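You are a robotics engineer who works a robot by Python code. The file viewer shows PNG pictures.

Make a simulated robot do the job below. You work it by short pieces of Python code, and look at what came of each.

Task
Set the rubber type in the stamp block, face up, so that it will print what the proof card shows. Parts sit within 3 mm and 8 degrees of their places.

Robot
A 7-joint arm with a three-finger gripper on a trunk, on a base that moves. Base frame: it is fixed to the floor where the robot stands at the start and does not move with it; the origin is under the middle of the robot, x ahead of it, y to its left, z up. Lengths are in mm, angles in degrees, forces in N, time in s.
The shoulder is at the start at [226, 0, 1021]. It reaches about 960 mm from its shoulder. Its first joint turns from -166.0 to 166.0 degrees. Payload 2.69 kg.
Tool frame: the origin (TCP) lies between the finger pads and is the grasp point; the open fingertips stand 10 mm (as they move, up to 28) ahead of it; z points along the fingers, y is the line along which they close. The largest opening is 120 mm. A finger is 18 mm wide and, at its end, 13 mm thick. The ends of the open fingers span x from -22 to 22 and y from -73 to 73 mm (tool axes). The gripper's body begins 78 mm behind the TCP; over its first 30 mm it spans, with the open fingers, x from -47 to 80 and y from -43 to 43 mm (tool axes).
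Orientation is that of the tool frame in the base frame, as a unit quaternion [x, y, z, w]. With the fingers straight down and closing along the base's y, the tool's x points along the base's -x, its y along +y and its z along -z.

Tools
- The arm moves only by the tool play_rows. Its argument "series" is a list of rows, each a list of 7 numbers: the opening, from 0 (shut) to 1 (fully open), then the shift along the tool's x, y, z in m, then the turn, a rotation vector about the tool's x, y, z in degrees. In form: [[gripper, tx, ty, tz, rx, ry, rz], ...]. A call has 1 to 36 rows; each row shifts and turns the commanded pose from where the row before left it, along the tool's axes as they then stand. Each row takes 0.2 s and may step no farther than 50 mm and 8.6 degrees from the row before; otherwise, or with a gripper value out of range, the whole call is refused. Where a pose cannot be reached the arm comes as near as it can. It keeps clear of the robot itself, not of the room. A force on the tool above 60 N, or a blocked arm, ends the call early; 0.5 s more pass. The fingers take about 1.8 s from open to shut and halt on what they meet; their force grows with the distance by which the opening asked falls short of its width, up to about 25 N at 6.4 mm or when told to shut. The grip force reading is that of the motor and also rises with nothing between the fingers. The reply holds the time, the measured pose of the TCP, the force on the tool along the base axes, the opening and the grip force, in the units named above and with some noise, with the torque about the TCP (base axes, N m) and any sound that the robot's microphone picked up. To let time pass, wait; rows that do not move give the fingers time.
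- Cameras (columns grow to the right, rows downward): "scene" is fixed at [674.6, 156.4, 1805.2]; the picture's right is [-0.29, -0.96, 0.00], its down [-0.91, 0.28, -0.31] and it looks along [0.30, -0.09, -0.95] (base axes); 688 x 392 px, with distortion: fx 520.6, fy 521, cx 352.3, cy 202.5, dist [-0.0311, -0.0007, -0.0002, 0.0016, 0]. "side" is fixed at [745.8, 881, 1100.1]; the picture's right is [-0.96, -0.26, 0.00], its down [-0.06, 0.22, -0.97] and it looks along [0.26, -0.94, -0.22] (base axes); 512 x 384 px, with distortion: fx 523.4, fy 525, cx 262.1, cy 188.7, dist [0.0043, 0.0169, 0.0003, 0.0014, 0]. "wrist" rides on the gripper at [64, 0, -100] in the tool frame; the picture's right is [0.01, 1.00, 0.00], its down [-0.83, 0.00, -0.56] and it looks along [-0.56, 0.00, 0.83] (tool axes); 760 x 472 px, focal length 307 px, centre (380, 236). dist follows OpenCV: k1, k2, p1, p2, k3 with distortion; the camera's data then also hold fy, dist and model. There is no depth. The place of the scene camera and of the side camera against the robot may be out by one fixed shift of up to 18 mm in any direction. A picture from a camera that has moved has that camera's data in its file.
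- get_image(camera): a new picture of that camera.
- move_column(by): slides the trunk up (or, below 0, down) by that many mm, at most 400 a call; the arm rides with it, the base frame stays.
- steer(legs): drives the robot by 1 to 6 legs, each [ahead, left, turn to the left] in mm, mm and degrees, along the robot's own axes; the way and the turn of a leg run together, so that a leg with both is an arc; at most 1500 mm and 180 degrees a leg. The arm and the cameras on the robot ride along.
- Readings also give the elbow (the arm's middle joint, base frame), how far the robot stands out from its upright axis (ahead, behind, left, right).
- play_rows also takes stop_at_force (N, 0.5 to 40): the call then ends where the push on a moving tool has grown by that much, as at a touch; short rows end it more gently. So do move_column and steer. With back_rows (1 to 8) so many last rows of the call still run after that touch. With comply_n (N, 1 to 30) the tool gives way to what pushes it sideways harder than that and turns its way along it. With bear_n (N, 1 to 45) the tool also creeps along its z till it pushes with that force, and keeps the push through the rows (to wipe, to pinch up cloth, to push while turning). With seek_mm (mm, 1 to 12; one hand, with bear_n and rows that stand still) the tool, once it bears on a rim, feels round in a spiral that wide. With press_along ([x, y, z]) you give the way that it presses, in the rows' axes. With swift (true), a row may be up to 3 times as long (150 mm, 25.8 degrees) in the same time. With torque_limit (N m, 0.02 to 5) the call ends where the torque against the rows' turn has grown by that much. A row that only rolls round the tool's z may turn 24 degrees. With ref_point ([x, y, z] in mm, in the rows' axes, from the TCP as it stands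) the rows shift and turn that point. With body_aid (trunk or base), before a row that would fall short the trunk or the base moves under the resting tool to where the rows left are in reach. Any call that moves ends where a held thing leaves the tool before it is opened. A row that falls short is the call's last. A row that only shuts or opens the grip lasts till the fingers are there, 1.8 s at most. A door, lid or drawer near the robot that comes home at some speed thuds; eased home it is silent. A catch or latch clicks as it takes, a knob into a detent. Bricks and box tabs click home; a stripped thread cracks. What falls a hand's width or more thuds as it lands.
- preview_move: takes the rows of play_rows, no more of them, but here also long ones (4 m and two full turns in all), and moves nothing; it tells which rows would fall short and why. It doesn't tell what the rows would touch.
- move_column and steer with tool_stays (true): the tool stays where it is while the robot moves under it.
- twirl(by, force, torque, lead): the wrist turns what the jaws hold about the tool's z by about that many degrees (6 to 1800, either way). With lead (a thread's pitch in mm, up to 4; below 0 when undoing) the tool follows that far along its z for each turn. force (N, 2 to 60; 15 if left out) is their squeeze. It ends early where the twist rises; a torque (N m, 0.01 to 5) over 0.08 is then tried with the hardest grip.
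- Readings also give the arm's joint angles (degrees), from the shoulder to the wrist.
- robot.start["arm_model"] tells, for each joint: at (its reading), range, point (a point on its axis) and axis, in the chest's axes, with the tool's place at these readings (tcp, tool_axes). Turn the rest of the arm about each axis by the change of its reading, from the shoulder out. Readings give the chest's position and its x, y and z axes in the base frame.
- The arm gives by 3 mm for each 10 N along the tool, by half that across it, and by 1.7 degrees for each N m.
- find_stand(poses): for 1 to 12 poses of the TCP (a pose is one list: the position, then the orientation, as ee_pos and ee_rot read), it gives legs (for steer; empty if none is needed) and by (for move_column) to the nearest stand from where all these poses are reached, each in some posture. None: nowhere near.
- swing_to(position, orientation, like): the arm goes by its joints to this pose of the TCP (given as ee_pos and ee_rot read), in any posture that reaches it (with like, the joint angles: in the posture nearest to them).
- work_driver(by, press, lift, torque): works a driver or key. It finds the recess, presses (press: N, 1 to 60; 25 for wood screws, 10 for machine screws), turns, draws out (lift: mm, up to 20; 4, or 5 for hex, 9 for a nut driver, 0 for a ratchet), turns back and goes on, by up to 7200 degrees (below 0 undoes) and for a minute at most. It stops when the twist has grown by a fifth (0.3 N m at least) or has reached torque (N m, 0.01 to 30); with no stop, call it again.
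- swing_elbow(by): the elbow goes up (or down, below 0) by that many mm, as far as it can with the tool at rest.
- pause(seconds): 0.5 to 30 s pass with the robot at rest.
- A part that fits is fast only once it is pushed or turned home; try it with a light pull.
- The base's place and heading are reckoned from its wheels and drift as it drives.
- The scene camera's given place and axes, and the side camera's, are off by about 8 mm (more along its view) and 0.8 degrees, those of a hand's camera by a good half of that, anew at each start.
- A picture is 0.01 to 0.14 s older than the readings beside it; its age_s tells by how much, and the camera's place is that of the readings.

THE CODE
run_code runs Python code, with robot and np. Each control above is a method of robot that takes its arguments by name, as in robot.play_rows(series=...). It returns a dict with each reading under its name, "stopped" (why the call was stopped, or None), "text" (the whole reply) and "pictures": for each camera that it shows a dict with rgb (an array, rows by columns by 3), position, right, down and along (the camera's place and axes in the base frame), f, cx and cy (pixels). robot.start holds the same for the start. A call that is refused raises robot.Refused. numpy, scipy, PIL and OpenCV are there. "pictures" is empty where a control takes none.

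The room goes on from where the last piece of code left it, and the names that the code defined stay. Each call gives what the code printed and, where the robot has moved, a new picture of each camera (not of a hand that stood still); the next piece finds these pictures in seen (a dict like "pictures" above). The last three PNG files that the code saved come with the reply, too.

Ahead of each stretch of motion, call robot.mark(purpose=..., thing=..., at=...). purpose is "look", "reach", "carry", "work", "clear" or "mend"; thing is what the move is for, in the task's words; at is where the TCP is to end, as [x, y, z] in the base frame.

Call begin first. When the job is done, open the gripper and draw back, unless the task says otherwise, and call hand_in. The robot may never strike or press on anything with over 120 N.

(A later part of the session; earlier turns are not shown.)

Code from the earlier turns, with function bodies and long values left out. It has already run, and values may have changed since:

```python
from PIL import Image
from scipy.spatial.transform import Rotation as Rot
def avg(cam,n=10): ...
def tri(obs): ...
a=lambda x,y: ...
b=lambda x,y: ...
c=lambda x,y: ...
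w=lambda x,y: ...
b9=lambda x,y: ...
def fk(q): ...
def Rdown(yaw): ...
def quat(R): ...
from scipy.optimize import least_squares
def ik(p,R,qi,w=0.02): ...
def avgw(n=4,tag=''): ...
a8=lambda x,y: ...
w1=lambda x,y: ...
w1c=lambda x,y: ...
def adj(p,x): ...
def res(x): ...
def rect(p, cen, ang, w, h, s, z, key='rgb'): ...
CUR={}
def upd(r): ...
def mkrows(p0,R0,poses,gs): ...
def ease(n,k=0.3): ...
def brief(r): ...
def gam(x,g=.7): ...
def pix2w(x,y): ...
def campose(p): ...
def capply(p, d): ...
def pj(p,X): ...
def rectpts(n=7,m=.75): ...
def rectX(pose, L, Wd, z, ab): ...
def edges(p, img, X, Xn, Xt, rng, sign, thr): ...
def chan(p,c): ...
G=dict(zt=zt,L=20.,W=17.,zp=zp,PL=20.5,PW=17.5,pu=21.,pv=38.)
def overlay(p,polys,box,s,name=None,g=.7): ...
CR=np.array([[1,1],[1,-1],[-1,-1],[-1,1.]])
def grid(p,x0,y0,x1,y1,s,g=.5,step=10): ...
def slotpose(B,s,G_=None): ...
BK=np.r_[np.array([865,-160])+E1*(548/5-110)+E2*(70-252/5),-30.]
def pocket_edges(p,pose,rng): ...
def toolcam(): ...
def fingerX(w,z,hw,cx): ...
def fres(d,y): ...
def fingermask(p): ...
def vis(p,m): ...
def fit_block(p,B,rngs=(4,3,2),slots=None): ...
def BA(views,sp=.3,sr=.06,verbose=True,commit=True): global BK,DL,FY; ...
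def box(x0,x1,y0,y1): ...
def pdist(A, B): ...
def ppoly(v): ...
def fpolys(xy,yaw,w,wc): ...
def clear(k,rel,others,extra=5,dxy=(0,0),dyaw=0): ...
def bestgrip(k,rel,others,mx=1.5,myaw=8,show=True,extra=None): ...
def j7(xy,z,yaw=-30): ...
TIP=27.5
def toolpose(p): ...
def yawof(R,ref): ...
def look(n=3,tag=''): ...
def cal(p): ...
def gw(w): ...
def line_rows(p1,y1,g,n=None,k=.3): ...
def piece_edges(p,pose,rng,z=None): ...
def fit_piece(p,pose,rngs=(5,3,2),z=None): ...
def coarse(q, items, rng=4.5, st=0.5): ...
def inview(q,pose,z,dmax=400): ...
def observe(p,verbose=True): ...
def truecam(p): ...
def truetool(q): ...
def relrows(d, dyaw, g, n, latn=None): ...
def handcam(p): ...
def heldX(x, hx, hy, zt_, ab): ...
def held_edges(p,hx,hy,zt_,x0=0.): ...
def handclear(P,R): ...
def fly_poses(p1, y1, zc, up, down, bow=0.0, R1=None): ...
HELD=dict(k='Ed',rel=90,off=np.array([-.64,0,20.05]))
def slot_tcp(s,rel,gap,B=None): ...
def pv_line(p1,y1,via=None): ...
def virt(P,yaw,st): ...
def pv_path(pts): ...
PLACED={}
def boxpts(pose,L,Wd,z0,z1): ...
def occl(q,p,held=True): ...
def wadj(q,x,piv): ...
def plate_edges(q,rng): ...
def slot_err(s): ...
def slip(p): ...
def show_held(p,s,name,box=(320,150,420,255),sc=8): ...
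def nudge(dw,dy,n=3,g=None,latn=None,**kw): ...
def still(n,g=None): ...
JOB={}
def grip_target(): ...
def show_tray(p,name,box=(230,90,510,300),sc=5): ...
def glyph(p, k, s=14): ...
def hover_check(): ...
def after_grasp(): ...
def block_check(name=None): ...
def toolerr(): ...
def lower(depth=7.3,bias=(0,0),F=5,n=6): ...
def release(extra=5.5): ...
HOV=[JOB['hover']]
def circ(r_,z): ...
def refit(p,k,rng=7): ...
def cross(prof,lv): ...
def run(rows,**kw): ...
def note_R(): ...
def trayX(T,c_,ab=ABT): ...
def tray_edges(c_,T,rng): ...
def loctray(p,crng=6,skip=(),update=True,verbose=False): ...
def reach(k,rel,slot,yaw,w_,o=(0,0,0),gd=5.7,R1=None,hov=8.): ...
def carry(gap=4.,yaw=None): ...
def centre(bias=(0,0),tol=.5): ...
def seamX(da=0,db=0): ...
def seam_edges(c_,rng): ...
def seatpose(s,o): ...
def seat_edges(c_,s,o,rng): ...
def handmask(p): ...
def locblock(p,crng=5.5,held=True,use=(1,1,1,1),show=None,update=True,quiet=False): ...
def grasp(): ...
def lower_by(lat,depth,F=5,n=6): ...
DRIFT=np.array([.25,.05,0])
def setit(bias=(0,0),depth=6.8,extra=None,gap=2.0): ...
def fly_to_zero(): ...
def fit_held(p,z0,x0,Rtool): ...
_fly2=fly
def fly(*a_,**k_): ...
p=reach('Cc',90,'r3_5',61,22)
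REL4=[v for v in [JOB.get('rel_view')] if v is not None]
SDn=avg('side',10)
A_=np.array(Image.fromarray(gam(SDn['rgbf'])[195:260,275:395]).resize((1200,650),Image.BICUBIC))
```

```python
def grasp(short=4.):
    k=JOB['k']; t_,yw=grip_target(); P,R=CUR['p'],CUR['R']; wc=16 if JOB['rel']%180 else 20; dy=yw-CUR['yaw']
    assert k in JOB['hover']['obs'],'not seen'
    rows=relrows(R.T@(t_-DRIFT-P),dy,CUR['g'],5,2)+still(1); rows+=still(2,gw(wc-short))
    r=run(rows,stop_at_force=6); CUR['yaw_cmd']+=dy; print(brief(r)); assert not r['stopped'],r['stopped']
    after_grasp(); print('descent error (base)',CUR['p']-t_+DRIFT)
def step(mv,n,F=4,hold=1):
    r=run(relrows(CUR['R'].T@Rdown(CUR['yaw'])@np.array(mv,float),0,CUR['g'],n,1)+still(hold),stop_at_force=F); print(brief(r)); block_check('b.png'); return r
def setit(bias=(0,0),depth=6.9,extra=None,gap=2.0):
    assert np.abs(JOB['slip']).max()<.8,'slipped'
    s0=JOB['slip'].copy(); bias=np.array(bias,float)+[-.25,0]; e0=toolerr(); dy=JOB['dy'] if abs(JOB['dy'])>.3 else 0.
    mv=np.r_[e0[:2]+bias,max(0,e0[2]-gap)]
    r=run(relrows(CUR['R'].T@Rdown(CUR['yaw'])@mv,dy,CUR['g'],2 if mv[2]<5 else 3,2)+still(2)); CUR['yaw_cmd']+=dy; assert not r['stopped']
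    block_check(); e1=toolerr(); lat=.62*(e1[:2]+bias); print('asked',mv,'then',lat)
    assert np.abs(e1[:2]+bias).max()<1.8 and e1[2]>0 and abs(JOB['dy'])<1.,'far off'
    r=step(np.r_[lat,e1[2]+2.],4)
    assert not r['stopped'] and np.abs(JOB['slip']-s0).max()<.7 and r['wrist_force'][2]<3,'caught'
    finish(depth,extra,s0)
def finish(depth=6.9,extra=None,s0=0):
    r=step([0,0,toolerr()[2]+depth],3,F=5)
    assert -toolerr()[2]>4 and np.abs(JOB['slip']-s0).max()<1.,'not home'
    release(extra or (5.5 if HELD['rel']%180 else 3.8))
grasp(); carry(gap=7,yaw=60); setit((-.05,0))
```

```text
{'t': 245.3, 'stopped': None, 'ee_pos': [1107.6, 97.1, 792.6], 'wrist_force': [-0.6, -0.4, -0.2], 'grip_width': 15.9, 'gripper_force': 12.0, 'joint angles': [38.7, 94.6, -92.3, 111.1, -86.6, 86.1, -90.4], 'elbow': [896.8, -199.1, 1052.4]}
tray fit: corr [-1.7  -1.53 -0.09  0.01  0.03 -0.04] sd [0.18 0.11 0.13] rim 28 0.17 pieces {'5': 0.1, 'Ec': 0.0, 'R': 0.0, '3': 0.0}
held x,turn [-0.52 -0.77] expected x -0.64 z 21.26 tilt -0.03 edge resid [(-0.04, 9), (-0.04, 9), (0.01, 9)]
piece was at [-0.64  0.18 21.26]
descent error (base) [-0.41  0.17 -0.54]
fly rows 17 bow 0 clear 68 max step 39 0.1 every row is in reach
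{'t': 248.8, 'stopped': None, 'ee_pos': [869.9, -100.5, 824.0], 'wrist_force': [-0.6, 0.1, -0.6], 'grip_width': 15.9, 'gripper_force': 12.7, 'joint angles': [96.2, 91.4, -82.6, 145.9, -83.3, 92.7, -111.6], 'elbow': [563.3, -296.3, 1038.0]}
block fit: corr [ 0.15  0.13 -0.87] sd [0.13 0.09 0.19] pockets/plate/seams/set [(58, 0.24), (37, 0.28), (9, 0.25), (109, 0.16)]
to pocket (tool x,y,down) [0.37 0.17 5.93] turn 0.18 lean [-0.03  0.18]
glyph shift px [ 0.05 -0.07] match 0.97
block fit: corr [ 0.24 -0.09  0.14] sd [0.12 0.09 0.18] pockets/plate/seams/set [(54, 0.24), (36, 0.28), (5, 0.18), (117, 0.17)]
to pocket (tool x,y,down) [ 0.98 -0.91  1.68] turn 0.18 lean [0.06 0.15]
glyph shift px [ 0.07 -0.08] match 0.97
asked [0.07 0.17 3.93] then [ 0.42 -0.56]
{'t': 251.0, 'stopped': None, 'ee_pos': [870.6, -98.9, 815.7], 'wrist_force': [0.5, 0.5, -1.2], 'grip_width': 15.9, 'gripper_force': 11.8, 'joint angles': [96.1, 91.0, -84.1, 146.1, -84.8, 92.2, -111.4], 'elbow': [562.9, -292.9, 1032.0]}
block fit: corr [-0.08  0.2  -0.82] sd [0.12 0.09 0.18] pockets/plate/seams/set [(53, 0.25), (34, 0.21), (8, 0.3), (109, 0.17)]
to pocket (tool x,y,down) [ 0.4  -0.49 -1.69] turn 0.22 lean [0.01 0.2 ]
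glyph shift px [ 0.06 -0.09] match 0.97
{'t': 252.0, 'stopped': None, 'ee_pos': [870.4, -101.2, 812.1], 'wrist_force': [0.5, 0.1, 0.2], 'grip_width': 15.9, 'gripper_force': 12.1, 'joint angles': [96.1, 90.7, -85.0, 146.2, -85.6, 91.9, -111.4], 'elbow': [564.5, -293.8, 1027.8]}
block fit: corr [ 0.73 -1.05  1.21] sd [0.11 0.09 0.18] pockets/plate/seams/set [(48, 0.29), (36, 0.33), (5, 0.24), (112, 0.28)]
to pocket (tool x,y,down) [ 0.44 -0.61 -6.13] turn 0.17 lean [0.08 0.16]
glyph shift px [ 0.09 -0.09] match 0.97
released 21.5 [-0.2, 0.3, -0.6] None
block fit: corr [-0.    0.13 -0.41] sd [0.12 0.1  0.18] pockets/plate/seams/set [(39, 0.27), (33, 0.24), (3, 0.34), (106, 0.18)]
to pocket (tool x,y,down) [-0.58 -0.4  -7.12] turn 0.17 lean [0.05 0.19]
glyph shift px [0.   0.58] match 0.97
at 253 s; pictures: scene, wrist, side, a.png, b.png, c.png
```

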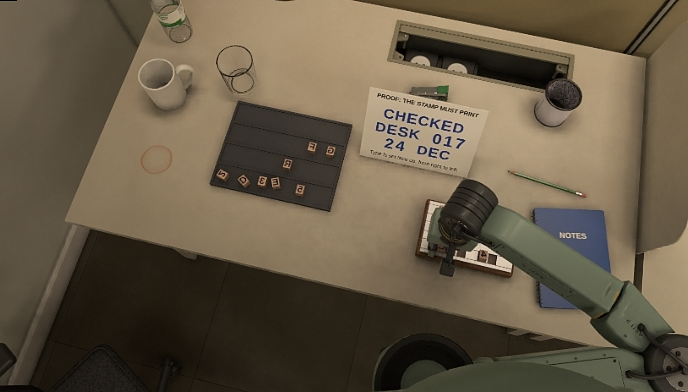

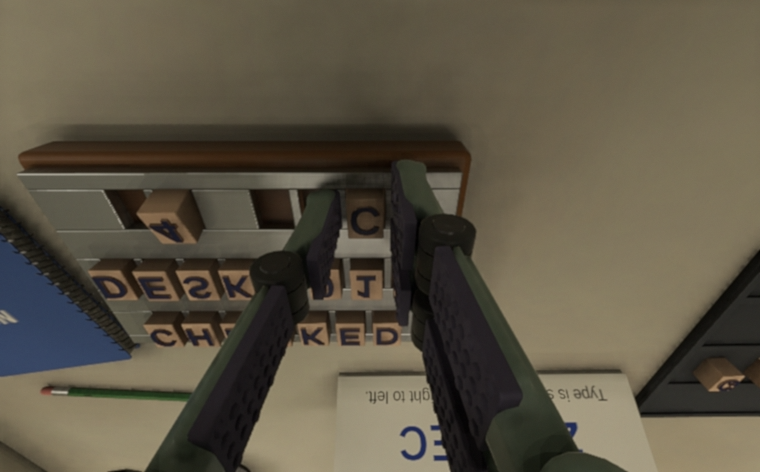

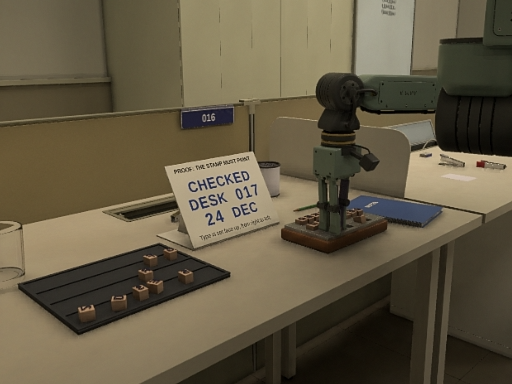

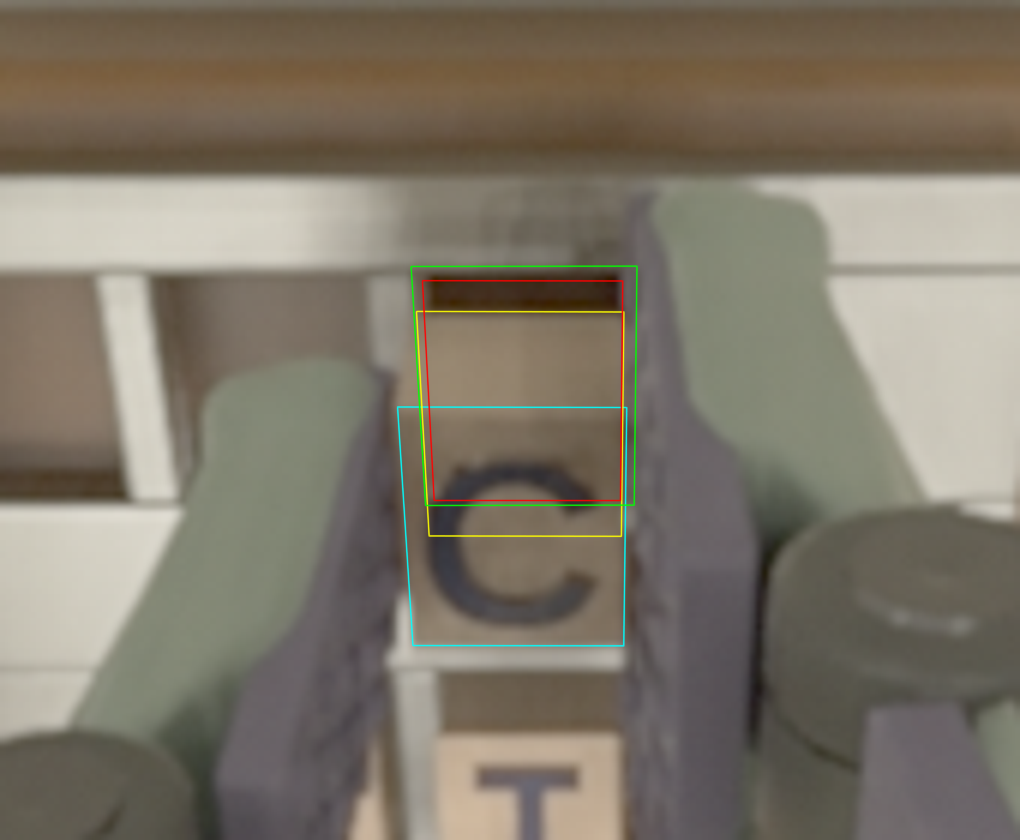

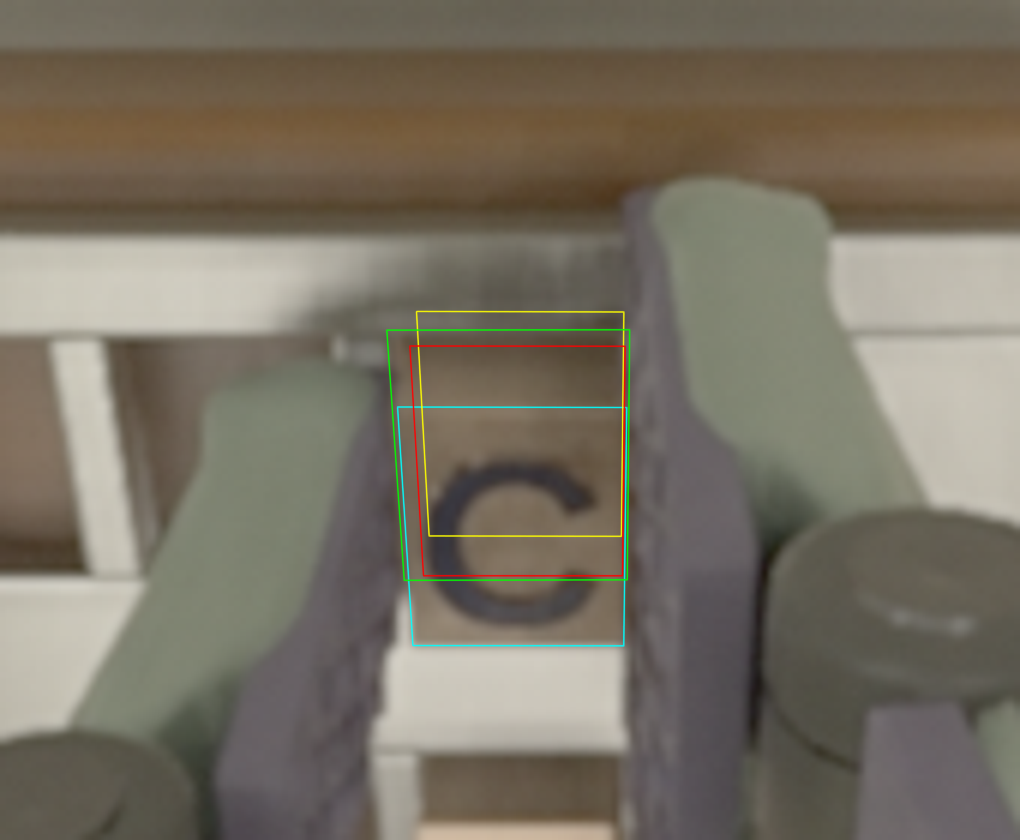

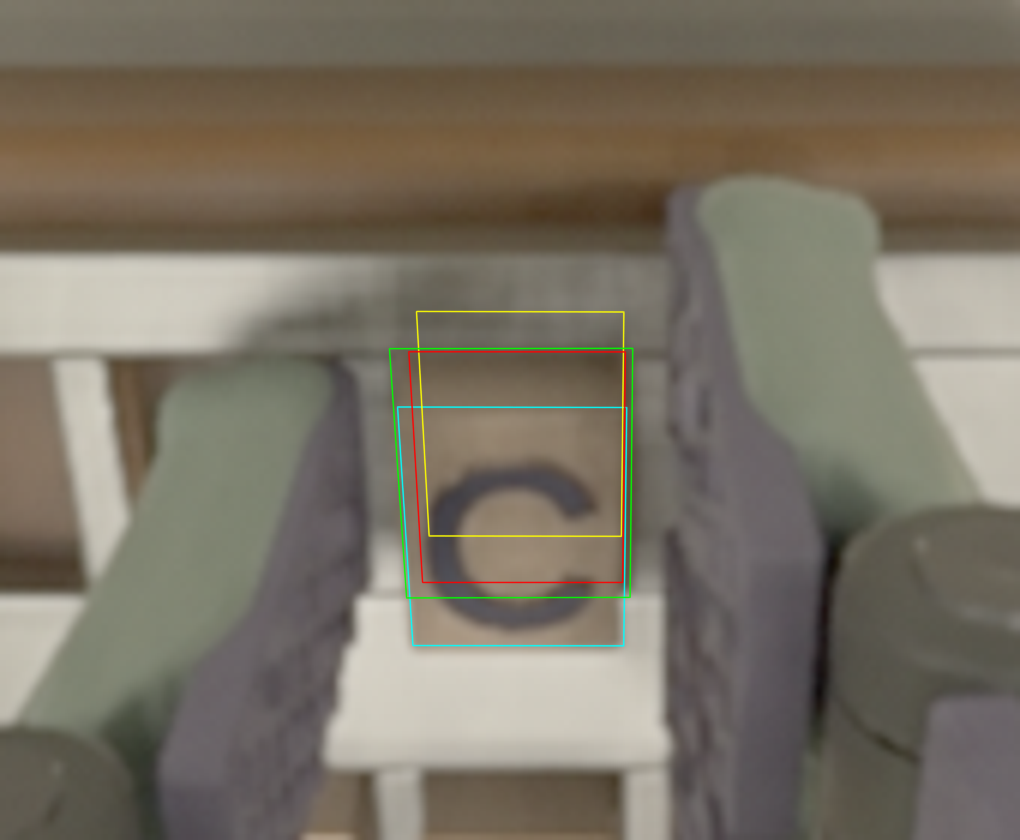

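```python
import inspect
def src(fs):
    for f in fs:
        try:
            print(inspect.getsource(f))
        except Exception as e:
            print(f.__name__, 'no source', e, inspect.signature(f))
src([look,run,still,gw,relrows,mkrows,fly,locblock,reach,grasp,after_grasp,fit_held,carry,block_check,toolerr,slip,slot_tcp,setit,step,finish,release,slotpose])
print(CUR.keys(), CUR['p'], CUR['yaw']); print(G); print(BK); print(JOB.keys())
```

```text
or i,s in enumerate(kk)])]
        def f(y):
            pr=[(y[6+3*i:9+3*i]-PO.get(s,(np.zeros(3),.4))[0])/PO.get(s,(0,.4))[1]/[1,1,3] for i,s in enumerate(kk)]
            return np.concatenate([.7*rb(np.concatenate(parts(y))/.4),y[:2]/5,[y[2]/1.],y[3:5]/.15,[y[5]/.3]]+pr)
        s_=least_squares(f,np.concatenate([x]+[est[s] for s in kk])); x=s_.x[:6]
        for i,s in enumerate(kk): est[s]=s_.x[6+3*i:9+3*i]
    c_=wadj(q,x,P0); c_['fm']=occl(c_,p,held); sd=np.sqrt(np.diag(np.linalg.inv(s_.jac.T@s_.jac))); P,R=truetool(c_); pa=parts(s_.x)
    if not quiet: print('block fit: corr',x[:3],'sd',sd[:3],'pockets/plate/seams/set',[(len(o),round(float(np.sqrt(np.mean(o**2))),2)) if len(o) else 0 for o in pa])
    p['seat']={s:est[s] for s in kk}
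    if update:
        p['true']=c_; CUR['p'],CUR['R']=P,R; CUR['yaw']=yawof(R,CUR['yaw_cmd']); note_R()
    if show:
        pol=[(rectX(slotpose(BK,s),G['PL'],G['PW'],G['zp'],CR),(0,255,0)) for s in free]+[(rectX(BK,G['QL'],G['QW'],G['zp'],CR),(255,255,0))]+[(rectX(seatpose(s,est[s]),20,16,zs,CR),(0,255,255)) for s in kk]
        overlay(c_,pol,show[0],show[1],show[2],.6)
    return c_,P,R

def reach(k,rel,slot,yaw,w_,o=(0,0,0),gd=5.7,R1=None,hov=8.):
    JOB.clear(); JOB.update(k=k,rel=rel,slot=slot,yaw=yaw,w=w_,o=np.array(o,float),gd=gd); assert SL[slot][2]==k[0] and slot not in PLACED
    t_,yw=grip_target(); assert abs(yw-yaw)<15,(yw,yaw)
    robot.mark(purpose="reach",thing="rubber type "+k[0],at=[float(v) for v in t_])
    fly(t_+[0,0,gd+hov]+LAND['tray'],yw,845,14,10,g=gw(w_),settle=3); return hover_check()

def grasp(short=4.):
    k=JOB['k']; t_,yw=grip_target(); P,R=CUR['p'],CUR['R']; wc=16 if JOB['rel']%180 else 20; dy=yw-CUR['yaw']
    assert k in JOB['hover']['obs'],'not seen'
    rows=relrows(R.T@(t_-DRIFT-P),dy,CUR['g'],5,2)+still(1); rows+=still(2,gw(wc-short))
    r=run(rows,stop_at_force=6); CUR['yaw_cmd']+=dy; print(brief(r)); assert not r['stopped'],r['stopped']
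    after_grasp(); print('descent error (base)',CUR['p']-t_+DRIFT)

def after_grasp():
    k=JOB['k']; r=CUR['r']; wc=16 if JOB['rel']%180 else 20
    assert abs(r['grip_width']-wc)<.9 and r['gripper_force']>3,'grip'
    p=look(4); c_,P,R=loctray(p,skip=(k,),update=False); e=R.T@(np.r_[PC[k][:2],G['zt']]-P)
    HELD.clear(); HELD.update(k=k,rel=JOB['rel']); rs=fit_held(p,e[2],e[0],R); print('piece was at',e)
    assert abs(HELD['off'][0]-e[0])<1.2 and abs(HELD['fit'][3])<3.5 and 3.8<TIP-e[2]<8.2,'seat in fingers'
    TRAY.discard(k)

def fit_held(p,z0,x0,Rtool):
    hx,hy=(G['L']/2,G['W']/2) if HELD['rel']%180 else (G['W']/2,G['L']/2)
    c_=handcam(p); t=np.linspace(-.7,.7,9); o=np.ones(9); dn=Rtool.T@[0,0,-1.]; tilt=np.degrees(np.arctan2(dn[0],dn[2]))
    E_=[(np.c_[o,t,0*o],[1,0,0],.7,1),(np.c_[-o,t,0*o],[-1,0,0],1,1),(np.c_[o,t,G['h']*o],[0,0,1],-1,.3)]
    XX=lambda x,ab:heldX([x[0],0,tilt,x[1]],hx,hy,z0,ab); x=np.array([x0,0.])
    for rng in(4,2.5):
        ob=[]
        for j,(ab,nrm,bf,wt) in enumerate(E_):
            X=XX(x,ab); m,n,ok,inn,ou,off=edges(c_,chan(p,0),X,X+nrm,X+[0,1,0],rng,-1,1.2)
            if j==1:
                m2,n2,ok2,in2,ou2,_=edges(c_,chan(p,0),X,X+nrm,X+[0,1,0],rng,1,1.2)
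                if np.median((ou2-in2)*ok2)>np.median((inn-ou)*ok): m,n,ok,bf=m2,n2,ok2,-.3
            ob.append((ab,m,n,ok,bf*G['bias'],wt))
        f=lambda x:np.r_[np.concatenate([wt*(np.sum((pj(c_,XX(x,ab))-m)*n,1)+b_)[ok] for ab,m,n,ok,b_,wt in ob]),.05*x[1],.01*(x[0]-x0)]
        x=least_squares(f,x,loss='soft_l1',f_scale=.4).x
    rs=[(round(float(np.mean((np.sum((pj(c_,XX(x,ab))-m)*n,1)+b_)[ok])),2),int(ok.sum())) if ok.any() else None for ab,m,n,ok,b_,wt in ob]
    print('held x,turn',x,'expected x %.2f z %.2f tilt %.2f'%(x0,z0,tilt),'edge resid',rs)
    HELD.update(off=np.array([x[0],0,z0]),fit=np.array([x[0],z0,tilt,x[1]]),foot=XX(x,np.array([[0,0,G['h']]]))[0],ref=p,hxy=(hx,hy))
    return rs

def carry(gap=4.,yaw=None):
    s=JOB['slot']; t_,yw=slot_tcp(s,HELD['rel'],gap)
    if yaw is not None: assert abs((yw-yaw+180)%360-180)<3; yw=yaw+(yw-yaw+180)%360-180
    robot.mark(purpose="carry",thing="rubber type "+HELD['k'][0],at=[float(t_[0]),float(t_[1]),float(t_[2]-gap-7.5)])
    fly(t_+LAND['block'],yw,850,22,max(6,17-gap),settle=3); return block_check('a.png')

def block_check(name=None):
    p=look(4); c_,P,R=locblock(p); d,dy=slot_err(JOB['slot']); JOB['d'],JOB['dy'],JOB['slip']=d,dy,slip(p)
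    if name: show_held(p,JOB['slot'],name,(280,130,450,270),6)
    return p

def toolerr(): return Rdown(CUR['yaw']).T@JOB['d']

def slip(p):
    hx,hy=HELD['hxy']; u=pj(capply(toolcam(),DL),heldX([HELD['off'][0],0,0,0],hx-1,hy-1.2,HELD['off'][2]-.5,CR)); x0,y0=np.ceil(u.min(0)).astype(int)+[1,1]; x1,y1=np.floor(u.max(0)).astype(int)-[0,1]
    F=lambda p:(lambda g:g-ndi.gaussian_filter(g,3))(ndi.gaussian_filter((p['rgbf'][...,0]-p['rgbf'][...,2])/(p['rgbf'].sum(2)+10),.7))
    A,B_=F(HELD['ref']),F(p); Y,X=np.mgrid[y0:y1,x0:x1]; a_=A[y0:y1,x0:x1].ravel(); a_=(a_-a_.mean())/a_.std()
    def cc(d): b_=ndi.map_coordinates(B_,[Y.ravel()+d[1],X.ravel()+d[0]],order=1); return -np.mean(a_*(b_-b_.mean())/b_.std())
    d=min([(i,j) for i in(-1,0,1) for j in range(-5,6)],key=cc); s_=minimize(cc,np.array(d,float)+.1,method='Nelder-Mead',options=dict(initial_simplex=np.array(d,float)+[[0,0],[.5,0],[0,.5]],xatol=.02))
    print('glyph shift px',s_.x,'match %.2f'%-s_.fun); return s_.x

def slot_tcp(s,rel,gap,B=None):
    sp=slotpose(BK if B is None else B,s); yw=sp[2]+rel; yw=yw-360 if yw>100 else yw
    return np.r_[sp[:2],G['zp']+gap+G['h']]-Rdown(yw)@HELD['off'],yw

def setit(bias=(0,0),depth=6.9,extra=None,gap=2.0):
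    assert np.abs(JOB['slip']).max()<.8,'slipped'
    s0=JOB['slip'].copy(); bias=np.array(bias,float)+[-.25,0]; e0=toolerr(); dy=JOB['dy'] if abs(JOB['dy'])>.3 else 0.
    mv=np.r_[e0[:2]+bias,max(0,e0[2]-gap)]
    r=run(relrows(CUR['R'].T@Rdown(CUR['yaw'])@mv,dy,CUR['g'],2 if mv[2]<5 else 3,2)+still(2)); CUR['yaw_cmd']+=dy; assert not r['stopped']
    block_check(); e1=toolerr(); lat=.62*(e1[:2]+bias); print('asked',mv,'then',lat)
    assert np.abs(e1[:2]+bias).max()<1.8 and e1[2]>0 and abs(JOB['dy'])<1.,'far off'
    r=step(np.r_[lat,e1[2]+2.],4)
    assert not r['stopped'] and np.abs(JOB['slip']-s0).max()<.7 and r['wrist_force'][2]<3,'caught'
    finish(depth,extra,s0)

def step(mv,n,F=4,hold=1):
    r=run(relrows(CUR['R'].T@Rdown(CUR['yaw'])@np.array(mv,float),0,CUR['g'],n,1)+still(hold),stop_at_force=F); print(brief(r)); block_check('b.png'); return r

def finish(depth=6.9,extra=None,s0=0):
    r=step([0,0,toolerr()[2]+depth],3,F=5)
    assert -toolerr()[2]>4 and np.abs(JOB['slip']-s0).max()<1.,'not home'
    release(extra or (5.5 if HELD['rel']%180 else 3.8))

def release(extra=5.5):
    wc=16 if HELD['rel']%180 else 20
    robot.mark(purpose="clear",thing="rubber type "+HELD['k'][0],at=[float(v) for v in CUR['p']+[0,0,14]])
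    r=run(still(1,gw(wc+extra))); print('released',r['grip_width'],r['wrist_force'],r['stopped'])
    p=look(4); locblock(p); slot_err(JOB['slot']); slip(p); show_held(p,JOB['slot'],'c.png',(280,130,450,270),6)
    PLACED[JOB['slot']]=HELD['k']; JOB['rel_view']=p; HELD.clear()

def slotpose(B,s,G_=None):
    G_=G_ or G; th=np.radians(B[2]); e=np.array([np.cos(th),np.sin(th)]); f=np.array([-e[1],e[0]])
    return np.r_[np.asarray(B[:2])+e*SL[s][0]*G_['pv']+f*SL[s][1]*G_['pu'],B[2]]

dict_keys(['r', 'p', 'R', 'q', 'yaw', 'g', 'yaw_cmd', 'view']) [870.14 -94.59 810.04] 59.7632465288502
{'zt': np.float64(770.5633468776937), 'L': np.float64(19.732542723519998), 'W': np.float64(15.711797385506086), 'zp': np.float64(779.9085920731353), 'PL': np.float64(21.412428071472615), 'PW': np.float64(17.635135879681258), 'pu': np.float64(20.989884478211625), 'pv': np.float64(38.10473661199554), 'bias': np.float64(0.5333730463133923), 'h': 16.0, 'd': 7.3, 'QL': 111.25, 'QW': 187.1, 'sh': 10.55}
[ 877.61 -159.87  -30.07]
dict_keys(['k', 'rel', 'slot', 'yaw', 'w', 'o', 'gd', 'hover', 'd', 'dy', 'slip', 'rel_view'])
at 253 s; pictures: none, as the robot has not moved
```

```python
p=look(6); c_,P,R=locblock(p)
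from PIL import Image
im=Image.fromarray(np.clip(p['rgbf'],0,255).astype(np.uint8)); im.resize((1520,944),Image.LANCZOS).save('a.png')
im.crop((110,160,250,280)).resize((1120,960),Image.BICUBIC).save('b.png')
s=avg('side',6); print(type(s), s.keys() if hasattr(s,'keys') else s.shape)
print(P,CUR['yaw'],slotpose(BK,'r3_1'))
```

```text
block fit: corr [-0.01  0.13 -0.4 ] sd [0.12 0.1  0.18] pockets/plate/seams/set [(39, 0.27), (33, 0.24), (3, 0.34), (119, 0.2)]
<class 'dict'> dict_keys(['position', 'right', 'down', 'along', 'f', 'cx', 'cy', 'fy', 'dist', 'model', 'age_s', 'rgb', 'rgbf'])
[870.13 -94.59 810.05] 59.767727740371924 [ 828.86 -168.02  -30.07]
at 253 s; pictures: a.png, b.png
```

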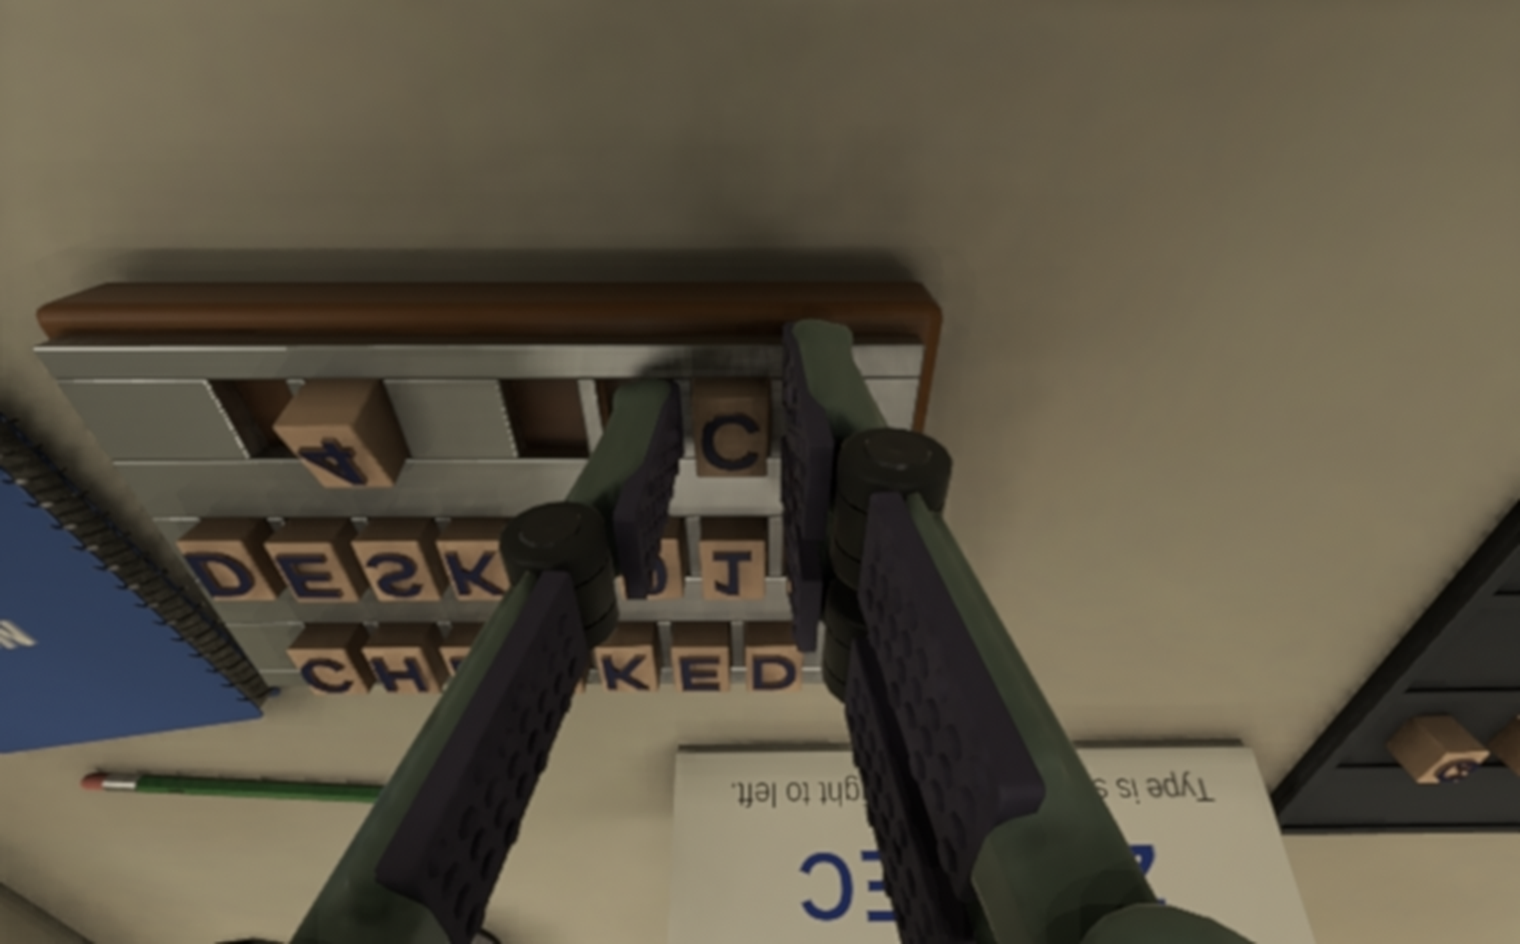

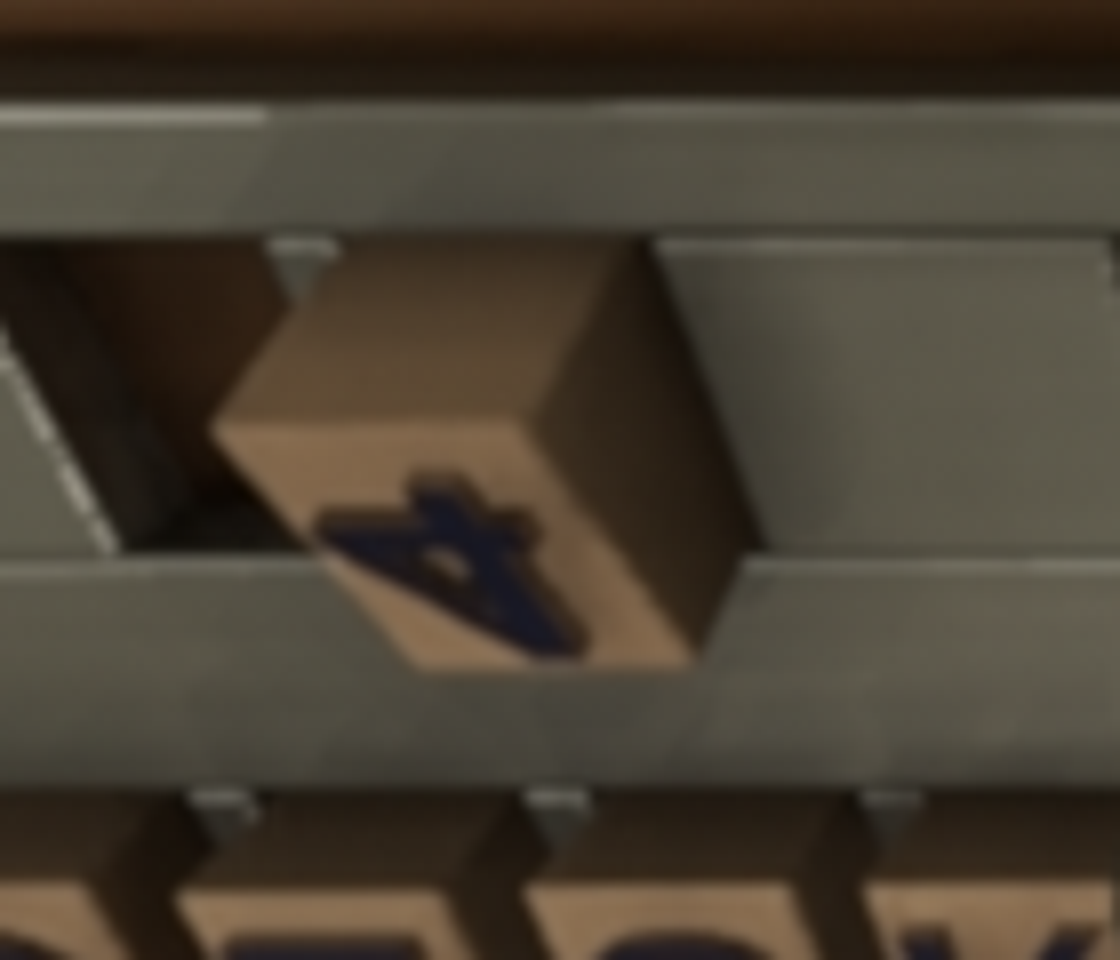

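```python
sp=slotpose(BK,'r3_1'); th=np.radians(sp[2]); FR=np.array([[np.cos(th),-np.sin(th),0],[np.sin(th),np.cos(th),0],[0,0,1]]); O4=np.r_[sp[:2],G['zp']]
def box4(x,abc): # x: centre of top face in pocket frame (far,left,up), rotvec deg
    Rm=Rot.from_rotvec(np.radians(x[3:6])).as_matrix()
    return ((np.asarray(abc,float)*[G['L']/2,G['W']/2,-16])@Rm.T+x[:3])@FR.T+O4
pts=np.array([[208,428],[522,418],[422,672],[697,668],[345,238],[625,235]])/8+[110,160]-.5
abc=[[-1,-1,0],[-1,1,0],[1,-1,0],[1,1,0],[-1,-1,1],[-1,1,1]]
s_=least_squares(lambda x:(pj(c_,box4(x,abc))-pts).ravel(),[4,0,11.5,0,20,0]); X4=s_.x; print(X4,s_.fun)
print((box4(X4,[[-1,0,0],[1,0,0],[-1,0,1],[1,0,1]])-O4)@FR)
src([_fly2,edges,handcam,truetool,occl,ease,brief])
```

```text
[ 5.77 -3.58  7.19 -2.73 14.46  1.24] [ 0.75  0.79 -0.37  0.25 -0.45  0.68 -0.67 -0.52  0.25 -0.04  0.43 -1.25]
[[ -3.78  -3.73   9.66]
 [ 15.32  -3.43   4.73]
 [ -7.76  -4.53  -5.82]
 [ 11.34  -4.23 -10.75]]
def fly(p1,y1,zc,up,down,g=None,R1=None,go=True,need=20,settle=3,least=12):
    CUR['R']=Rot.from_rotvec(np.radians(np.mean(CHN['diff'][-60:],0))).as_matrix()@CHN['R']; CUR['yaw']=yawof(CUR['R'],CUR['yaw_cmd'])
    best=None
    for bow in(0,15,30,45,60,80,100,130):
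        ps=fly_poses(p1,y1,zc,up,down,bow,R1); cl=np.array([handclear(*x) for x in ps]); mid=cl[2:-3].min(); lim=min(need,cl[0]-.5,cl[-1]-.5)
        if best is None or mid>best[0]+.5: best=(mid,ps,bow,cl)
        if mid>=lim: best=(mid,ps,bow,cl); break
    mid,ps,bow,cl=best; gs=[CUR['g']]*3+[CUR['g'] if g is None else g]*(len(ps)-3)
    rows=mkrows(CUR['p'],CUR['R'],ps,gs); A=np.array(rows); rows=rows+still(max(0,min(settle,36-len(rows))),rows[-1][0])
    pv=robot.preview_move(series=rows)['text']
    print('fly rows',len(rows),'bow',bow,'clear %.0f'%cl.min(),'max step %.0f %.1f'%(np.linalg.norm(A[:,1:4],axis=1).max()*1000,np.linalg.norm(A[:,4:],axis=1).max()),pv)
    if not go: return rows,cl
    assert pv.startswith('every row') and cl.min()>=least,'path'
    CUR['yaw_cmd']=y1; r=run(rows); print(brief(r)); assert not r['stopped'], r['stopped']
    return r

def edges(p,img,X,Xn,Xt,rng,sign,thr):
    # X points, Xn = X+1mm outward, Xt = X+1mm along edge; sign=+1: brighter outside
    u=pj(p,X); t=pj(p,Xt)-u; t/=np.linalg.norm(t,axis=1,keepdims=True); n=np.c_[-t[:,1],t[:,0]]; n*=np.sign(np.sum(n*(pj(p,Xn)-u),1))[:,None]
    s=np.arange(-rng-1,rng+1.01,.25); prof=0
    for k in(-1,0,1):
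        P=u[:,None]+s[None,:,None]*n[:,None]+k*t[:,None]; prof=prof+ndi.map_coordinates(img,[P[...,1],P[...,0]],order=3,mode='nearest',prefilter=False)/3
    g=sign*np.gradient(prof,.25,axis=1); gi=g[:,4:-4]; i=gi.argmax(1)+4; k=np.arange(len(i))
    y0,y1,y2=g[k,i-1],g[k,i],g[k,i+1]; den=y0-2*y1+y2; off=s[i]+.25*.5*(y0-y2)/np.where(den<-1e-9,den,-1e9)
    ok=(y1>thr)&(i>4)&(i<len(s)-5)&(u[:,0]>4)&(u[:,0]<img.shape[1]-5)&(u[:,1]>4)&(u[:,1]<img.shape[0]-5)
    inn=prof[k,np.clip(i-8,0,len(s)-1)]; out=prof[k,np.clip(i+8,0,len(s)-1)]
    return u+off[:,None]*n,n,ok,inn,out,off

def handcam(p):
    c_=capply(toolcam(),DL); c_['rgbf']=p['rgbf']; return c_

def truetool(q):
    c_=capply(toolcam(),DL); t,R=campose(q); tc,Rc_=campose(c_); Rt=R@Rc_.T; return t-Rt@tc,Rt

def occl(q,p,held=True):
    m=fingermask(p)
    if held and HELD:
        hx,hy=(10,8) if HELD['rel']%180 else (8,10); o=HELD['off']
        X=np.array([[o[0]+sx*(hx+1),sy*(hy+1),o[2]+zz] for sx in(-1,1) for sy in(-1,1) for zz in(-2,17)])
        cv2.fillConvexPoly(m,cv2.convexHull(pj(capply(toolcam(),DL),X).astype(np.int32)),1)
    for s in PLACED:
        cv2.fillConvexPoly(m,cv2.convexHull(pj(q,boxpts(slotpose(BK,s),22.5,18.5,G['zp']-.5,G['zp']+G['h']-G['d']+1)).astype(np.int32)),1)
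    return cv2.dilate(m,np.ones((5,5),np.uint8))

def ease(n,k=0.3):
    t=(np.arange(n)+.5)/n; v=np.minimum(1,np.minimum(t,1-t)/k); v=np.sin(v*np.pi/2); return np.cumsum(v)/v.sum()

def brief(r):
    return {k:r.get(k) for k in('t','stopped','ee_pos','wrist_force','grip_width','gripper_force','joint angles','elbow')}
at 253 s; pictures: none, as the robot has not moved
```

```python
def f4(x):
    cb=(box4(x,[[0,0,1],[0,0,0]])-O4)@FR
    return np.r_[(pj(c_,box4(x,abc))-pts).ravel(),cb[:,1]/.15]
s_=least_squares(f4,[4,0,11.5,0,20,0]); X4=s_.x; print(X4,s_.fun)
print((box4(X4,[[-1,0,0],[1,0,0],[-1,0,1],[1,0,1]])-O4)@FR)
V1=(c_,pts,abc)
tg=O4+FR@[2.0,0,0]+[0,0,TIP+21]
rows,cl=fly(tg,60,850,22,2,g=gw(24),go=False)
ps=np.array([q[0] for q in fly_poses(tg,60,850,22,2,0,None)]); print(np.round((ps-O4-[0,0,TIP])@FR,1)); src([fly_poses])
```

```text
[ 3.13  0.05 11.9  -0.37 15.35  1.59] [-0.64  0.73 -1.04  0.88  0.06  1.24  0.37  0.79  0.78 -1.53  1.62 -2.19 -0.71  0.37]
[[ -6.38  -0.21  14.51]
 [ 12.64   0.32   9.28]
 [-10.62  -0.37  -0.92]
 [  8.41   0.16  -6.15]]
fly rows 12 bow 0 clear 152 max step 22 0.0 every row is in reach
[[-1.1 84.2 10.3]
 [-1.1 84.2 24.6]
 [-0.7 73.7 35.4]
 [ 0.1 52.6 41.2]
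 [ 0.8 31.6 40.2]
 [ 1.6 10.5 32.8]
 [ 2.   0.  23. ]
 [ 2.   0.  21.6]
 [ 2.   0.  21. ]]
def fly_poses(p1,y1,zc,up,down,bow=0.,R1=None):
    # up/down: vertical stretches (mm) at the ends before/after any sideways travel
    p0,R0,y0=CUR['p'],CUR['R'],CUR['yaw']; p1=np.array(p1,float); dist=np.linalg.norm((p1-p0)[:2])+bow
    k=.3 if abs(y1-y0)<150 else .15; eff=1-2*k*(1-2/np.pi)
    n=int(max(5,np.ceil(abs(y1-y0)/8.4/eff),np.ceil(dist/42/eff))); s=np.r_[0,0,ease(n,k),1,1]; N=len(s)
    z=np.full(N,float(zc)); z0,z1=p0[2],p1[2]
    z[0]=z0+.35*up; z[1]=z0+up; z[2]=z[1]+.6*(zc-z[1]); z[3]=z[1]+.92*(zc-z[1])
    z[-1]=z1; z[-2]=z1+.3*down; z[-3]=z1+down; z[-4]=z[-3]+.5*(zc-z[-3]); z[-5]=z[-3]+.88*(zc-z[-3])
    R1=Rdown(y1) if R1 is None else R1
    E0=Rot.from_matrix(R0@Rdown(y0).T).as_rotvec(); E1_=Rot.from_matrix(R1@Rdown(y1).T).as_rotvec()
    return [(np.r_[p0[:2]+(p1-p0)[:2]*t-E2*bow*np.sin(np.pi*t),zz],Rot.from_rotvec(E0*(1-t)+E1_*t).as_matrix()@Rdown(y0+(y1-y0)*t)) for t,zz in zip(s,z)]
at 253 s; pictures: scene, wrist, side
```

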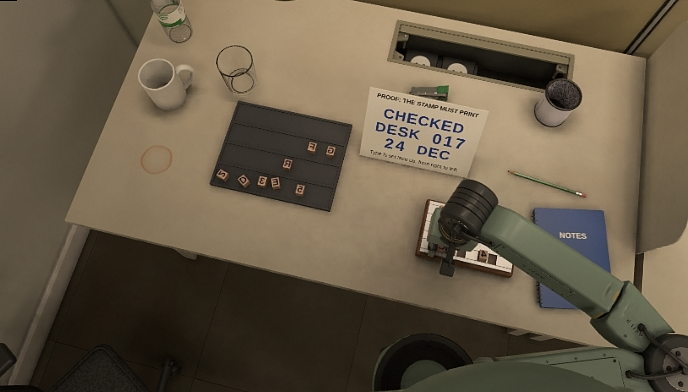

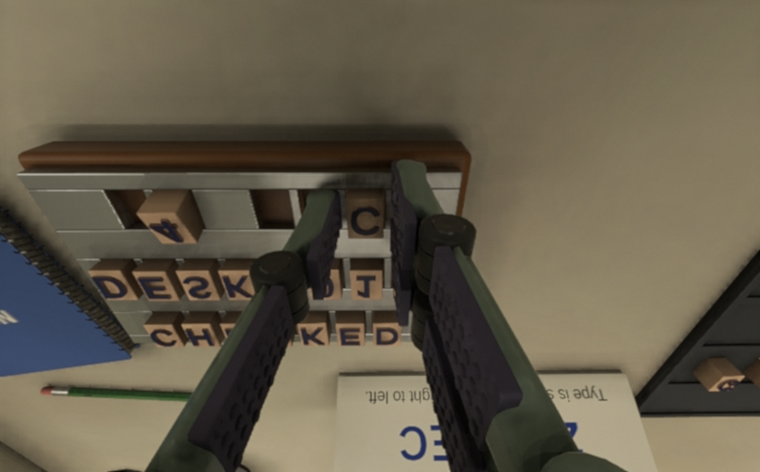

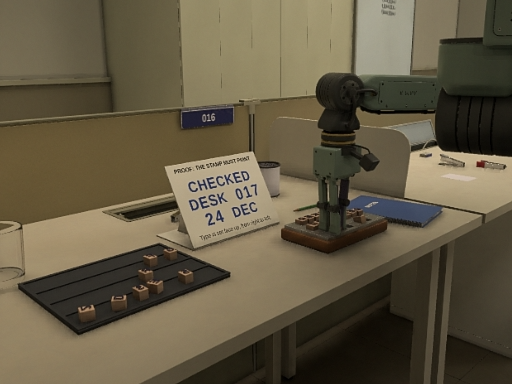

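```python
robot.mark(purpose="mend",thing="rubber type 4",at=[float(v) for v in O4+FR@[1.5,0,0]+[0,0,TIP+3.5]])
tg=O4+FR@[1.5,0,0]+[0,0,TIP+21]
fly(tg,60,836,18,2,g=gw(24))
p=look(6); c_,P,R=locblock(p)
print((P-O4-[0,0,TIP])@FR,CUR['yaw'],CUR['r']['grip_width'])
B8=[[-1,-1,0],[-1,1,0],[1,1,0],[1,-1,0]]
overlay(c_,[(box4(X4,B8),(0,255,255)),(box4(X4,[[-1,-1,0],[-1,1,0],[-1,1,1],[-1,-1,1]]),(255,255,0)),(rectX(sp,G['PL'],G['PW'],G['zp'],CR),(0,255,0))],(300,140,440,260),8,'a.png',.5)
overlay(c_,[],(300,140,440,260),8,'b.png',.5);
```

```text
fly rows 12 bow 0 clear 152 max step 21 0.0 every row is in reach
{'t': 255.1, 'stopped': None, 'ee_pos': [829.5, -174.1, 827.8], 'wrist_force': [0.3, 0.8, 0.4], 'grip_width': 24.5, 'gripper_force': 0.0, 'joint angles': [110.1, 89.0, -81.4, 142.2, -84.0, 95.7, -129.2], 'elbow': [485.6, -263.1, 1023.0]}
block fit: corr [0.68 0.79 0.23] sd [0.11 0.14 0.11] pockets/plate/seams/set [(57, 0.17), (37, 0.17), (19, 0.33), (86, 0.16)]
[ 2.29  0.7  20.63] 59.69568036097144 24.5
at 255 s; pictures: scene, wrist, side, a.png, b.png
```

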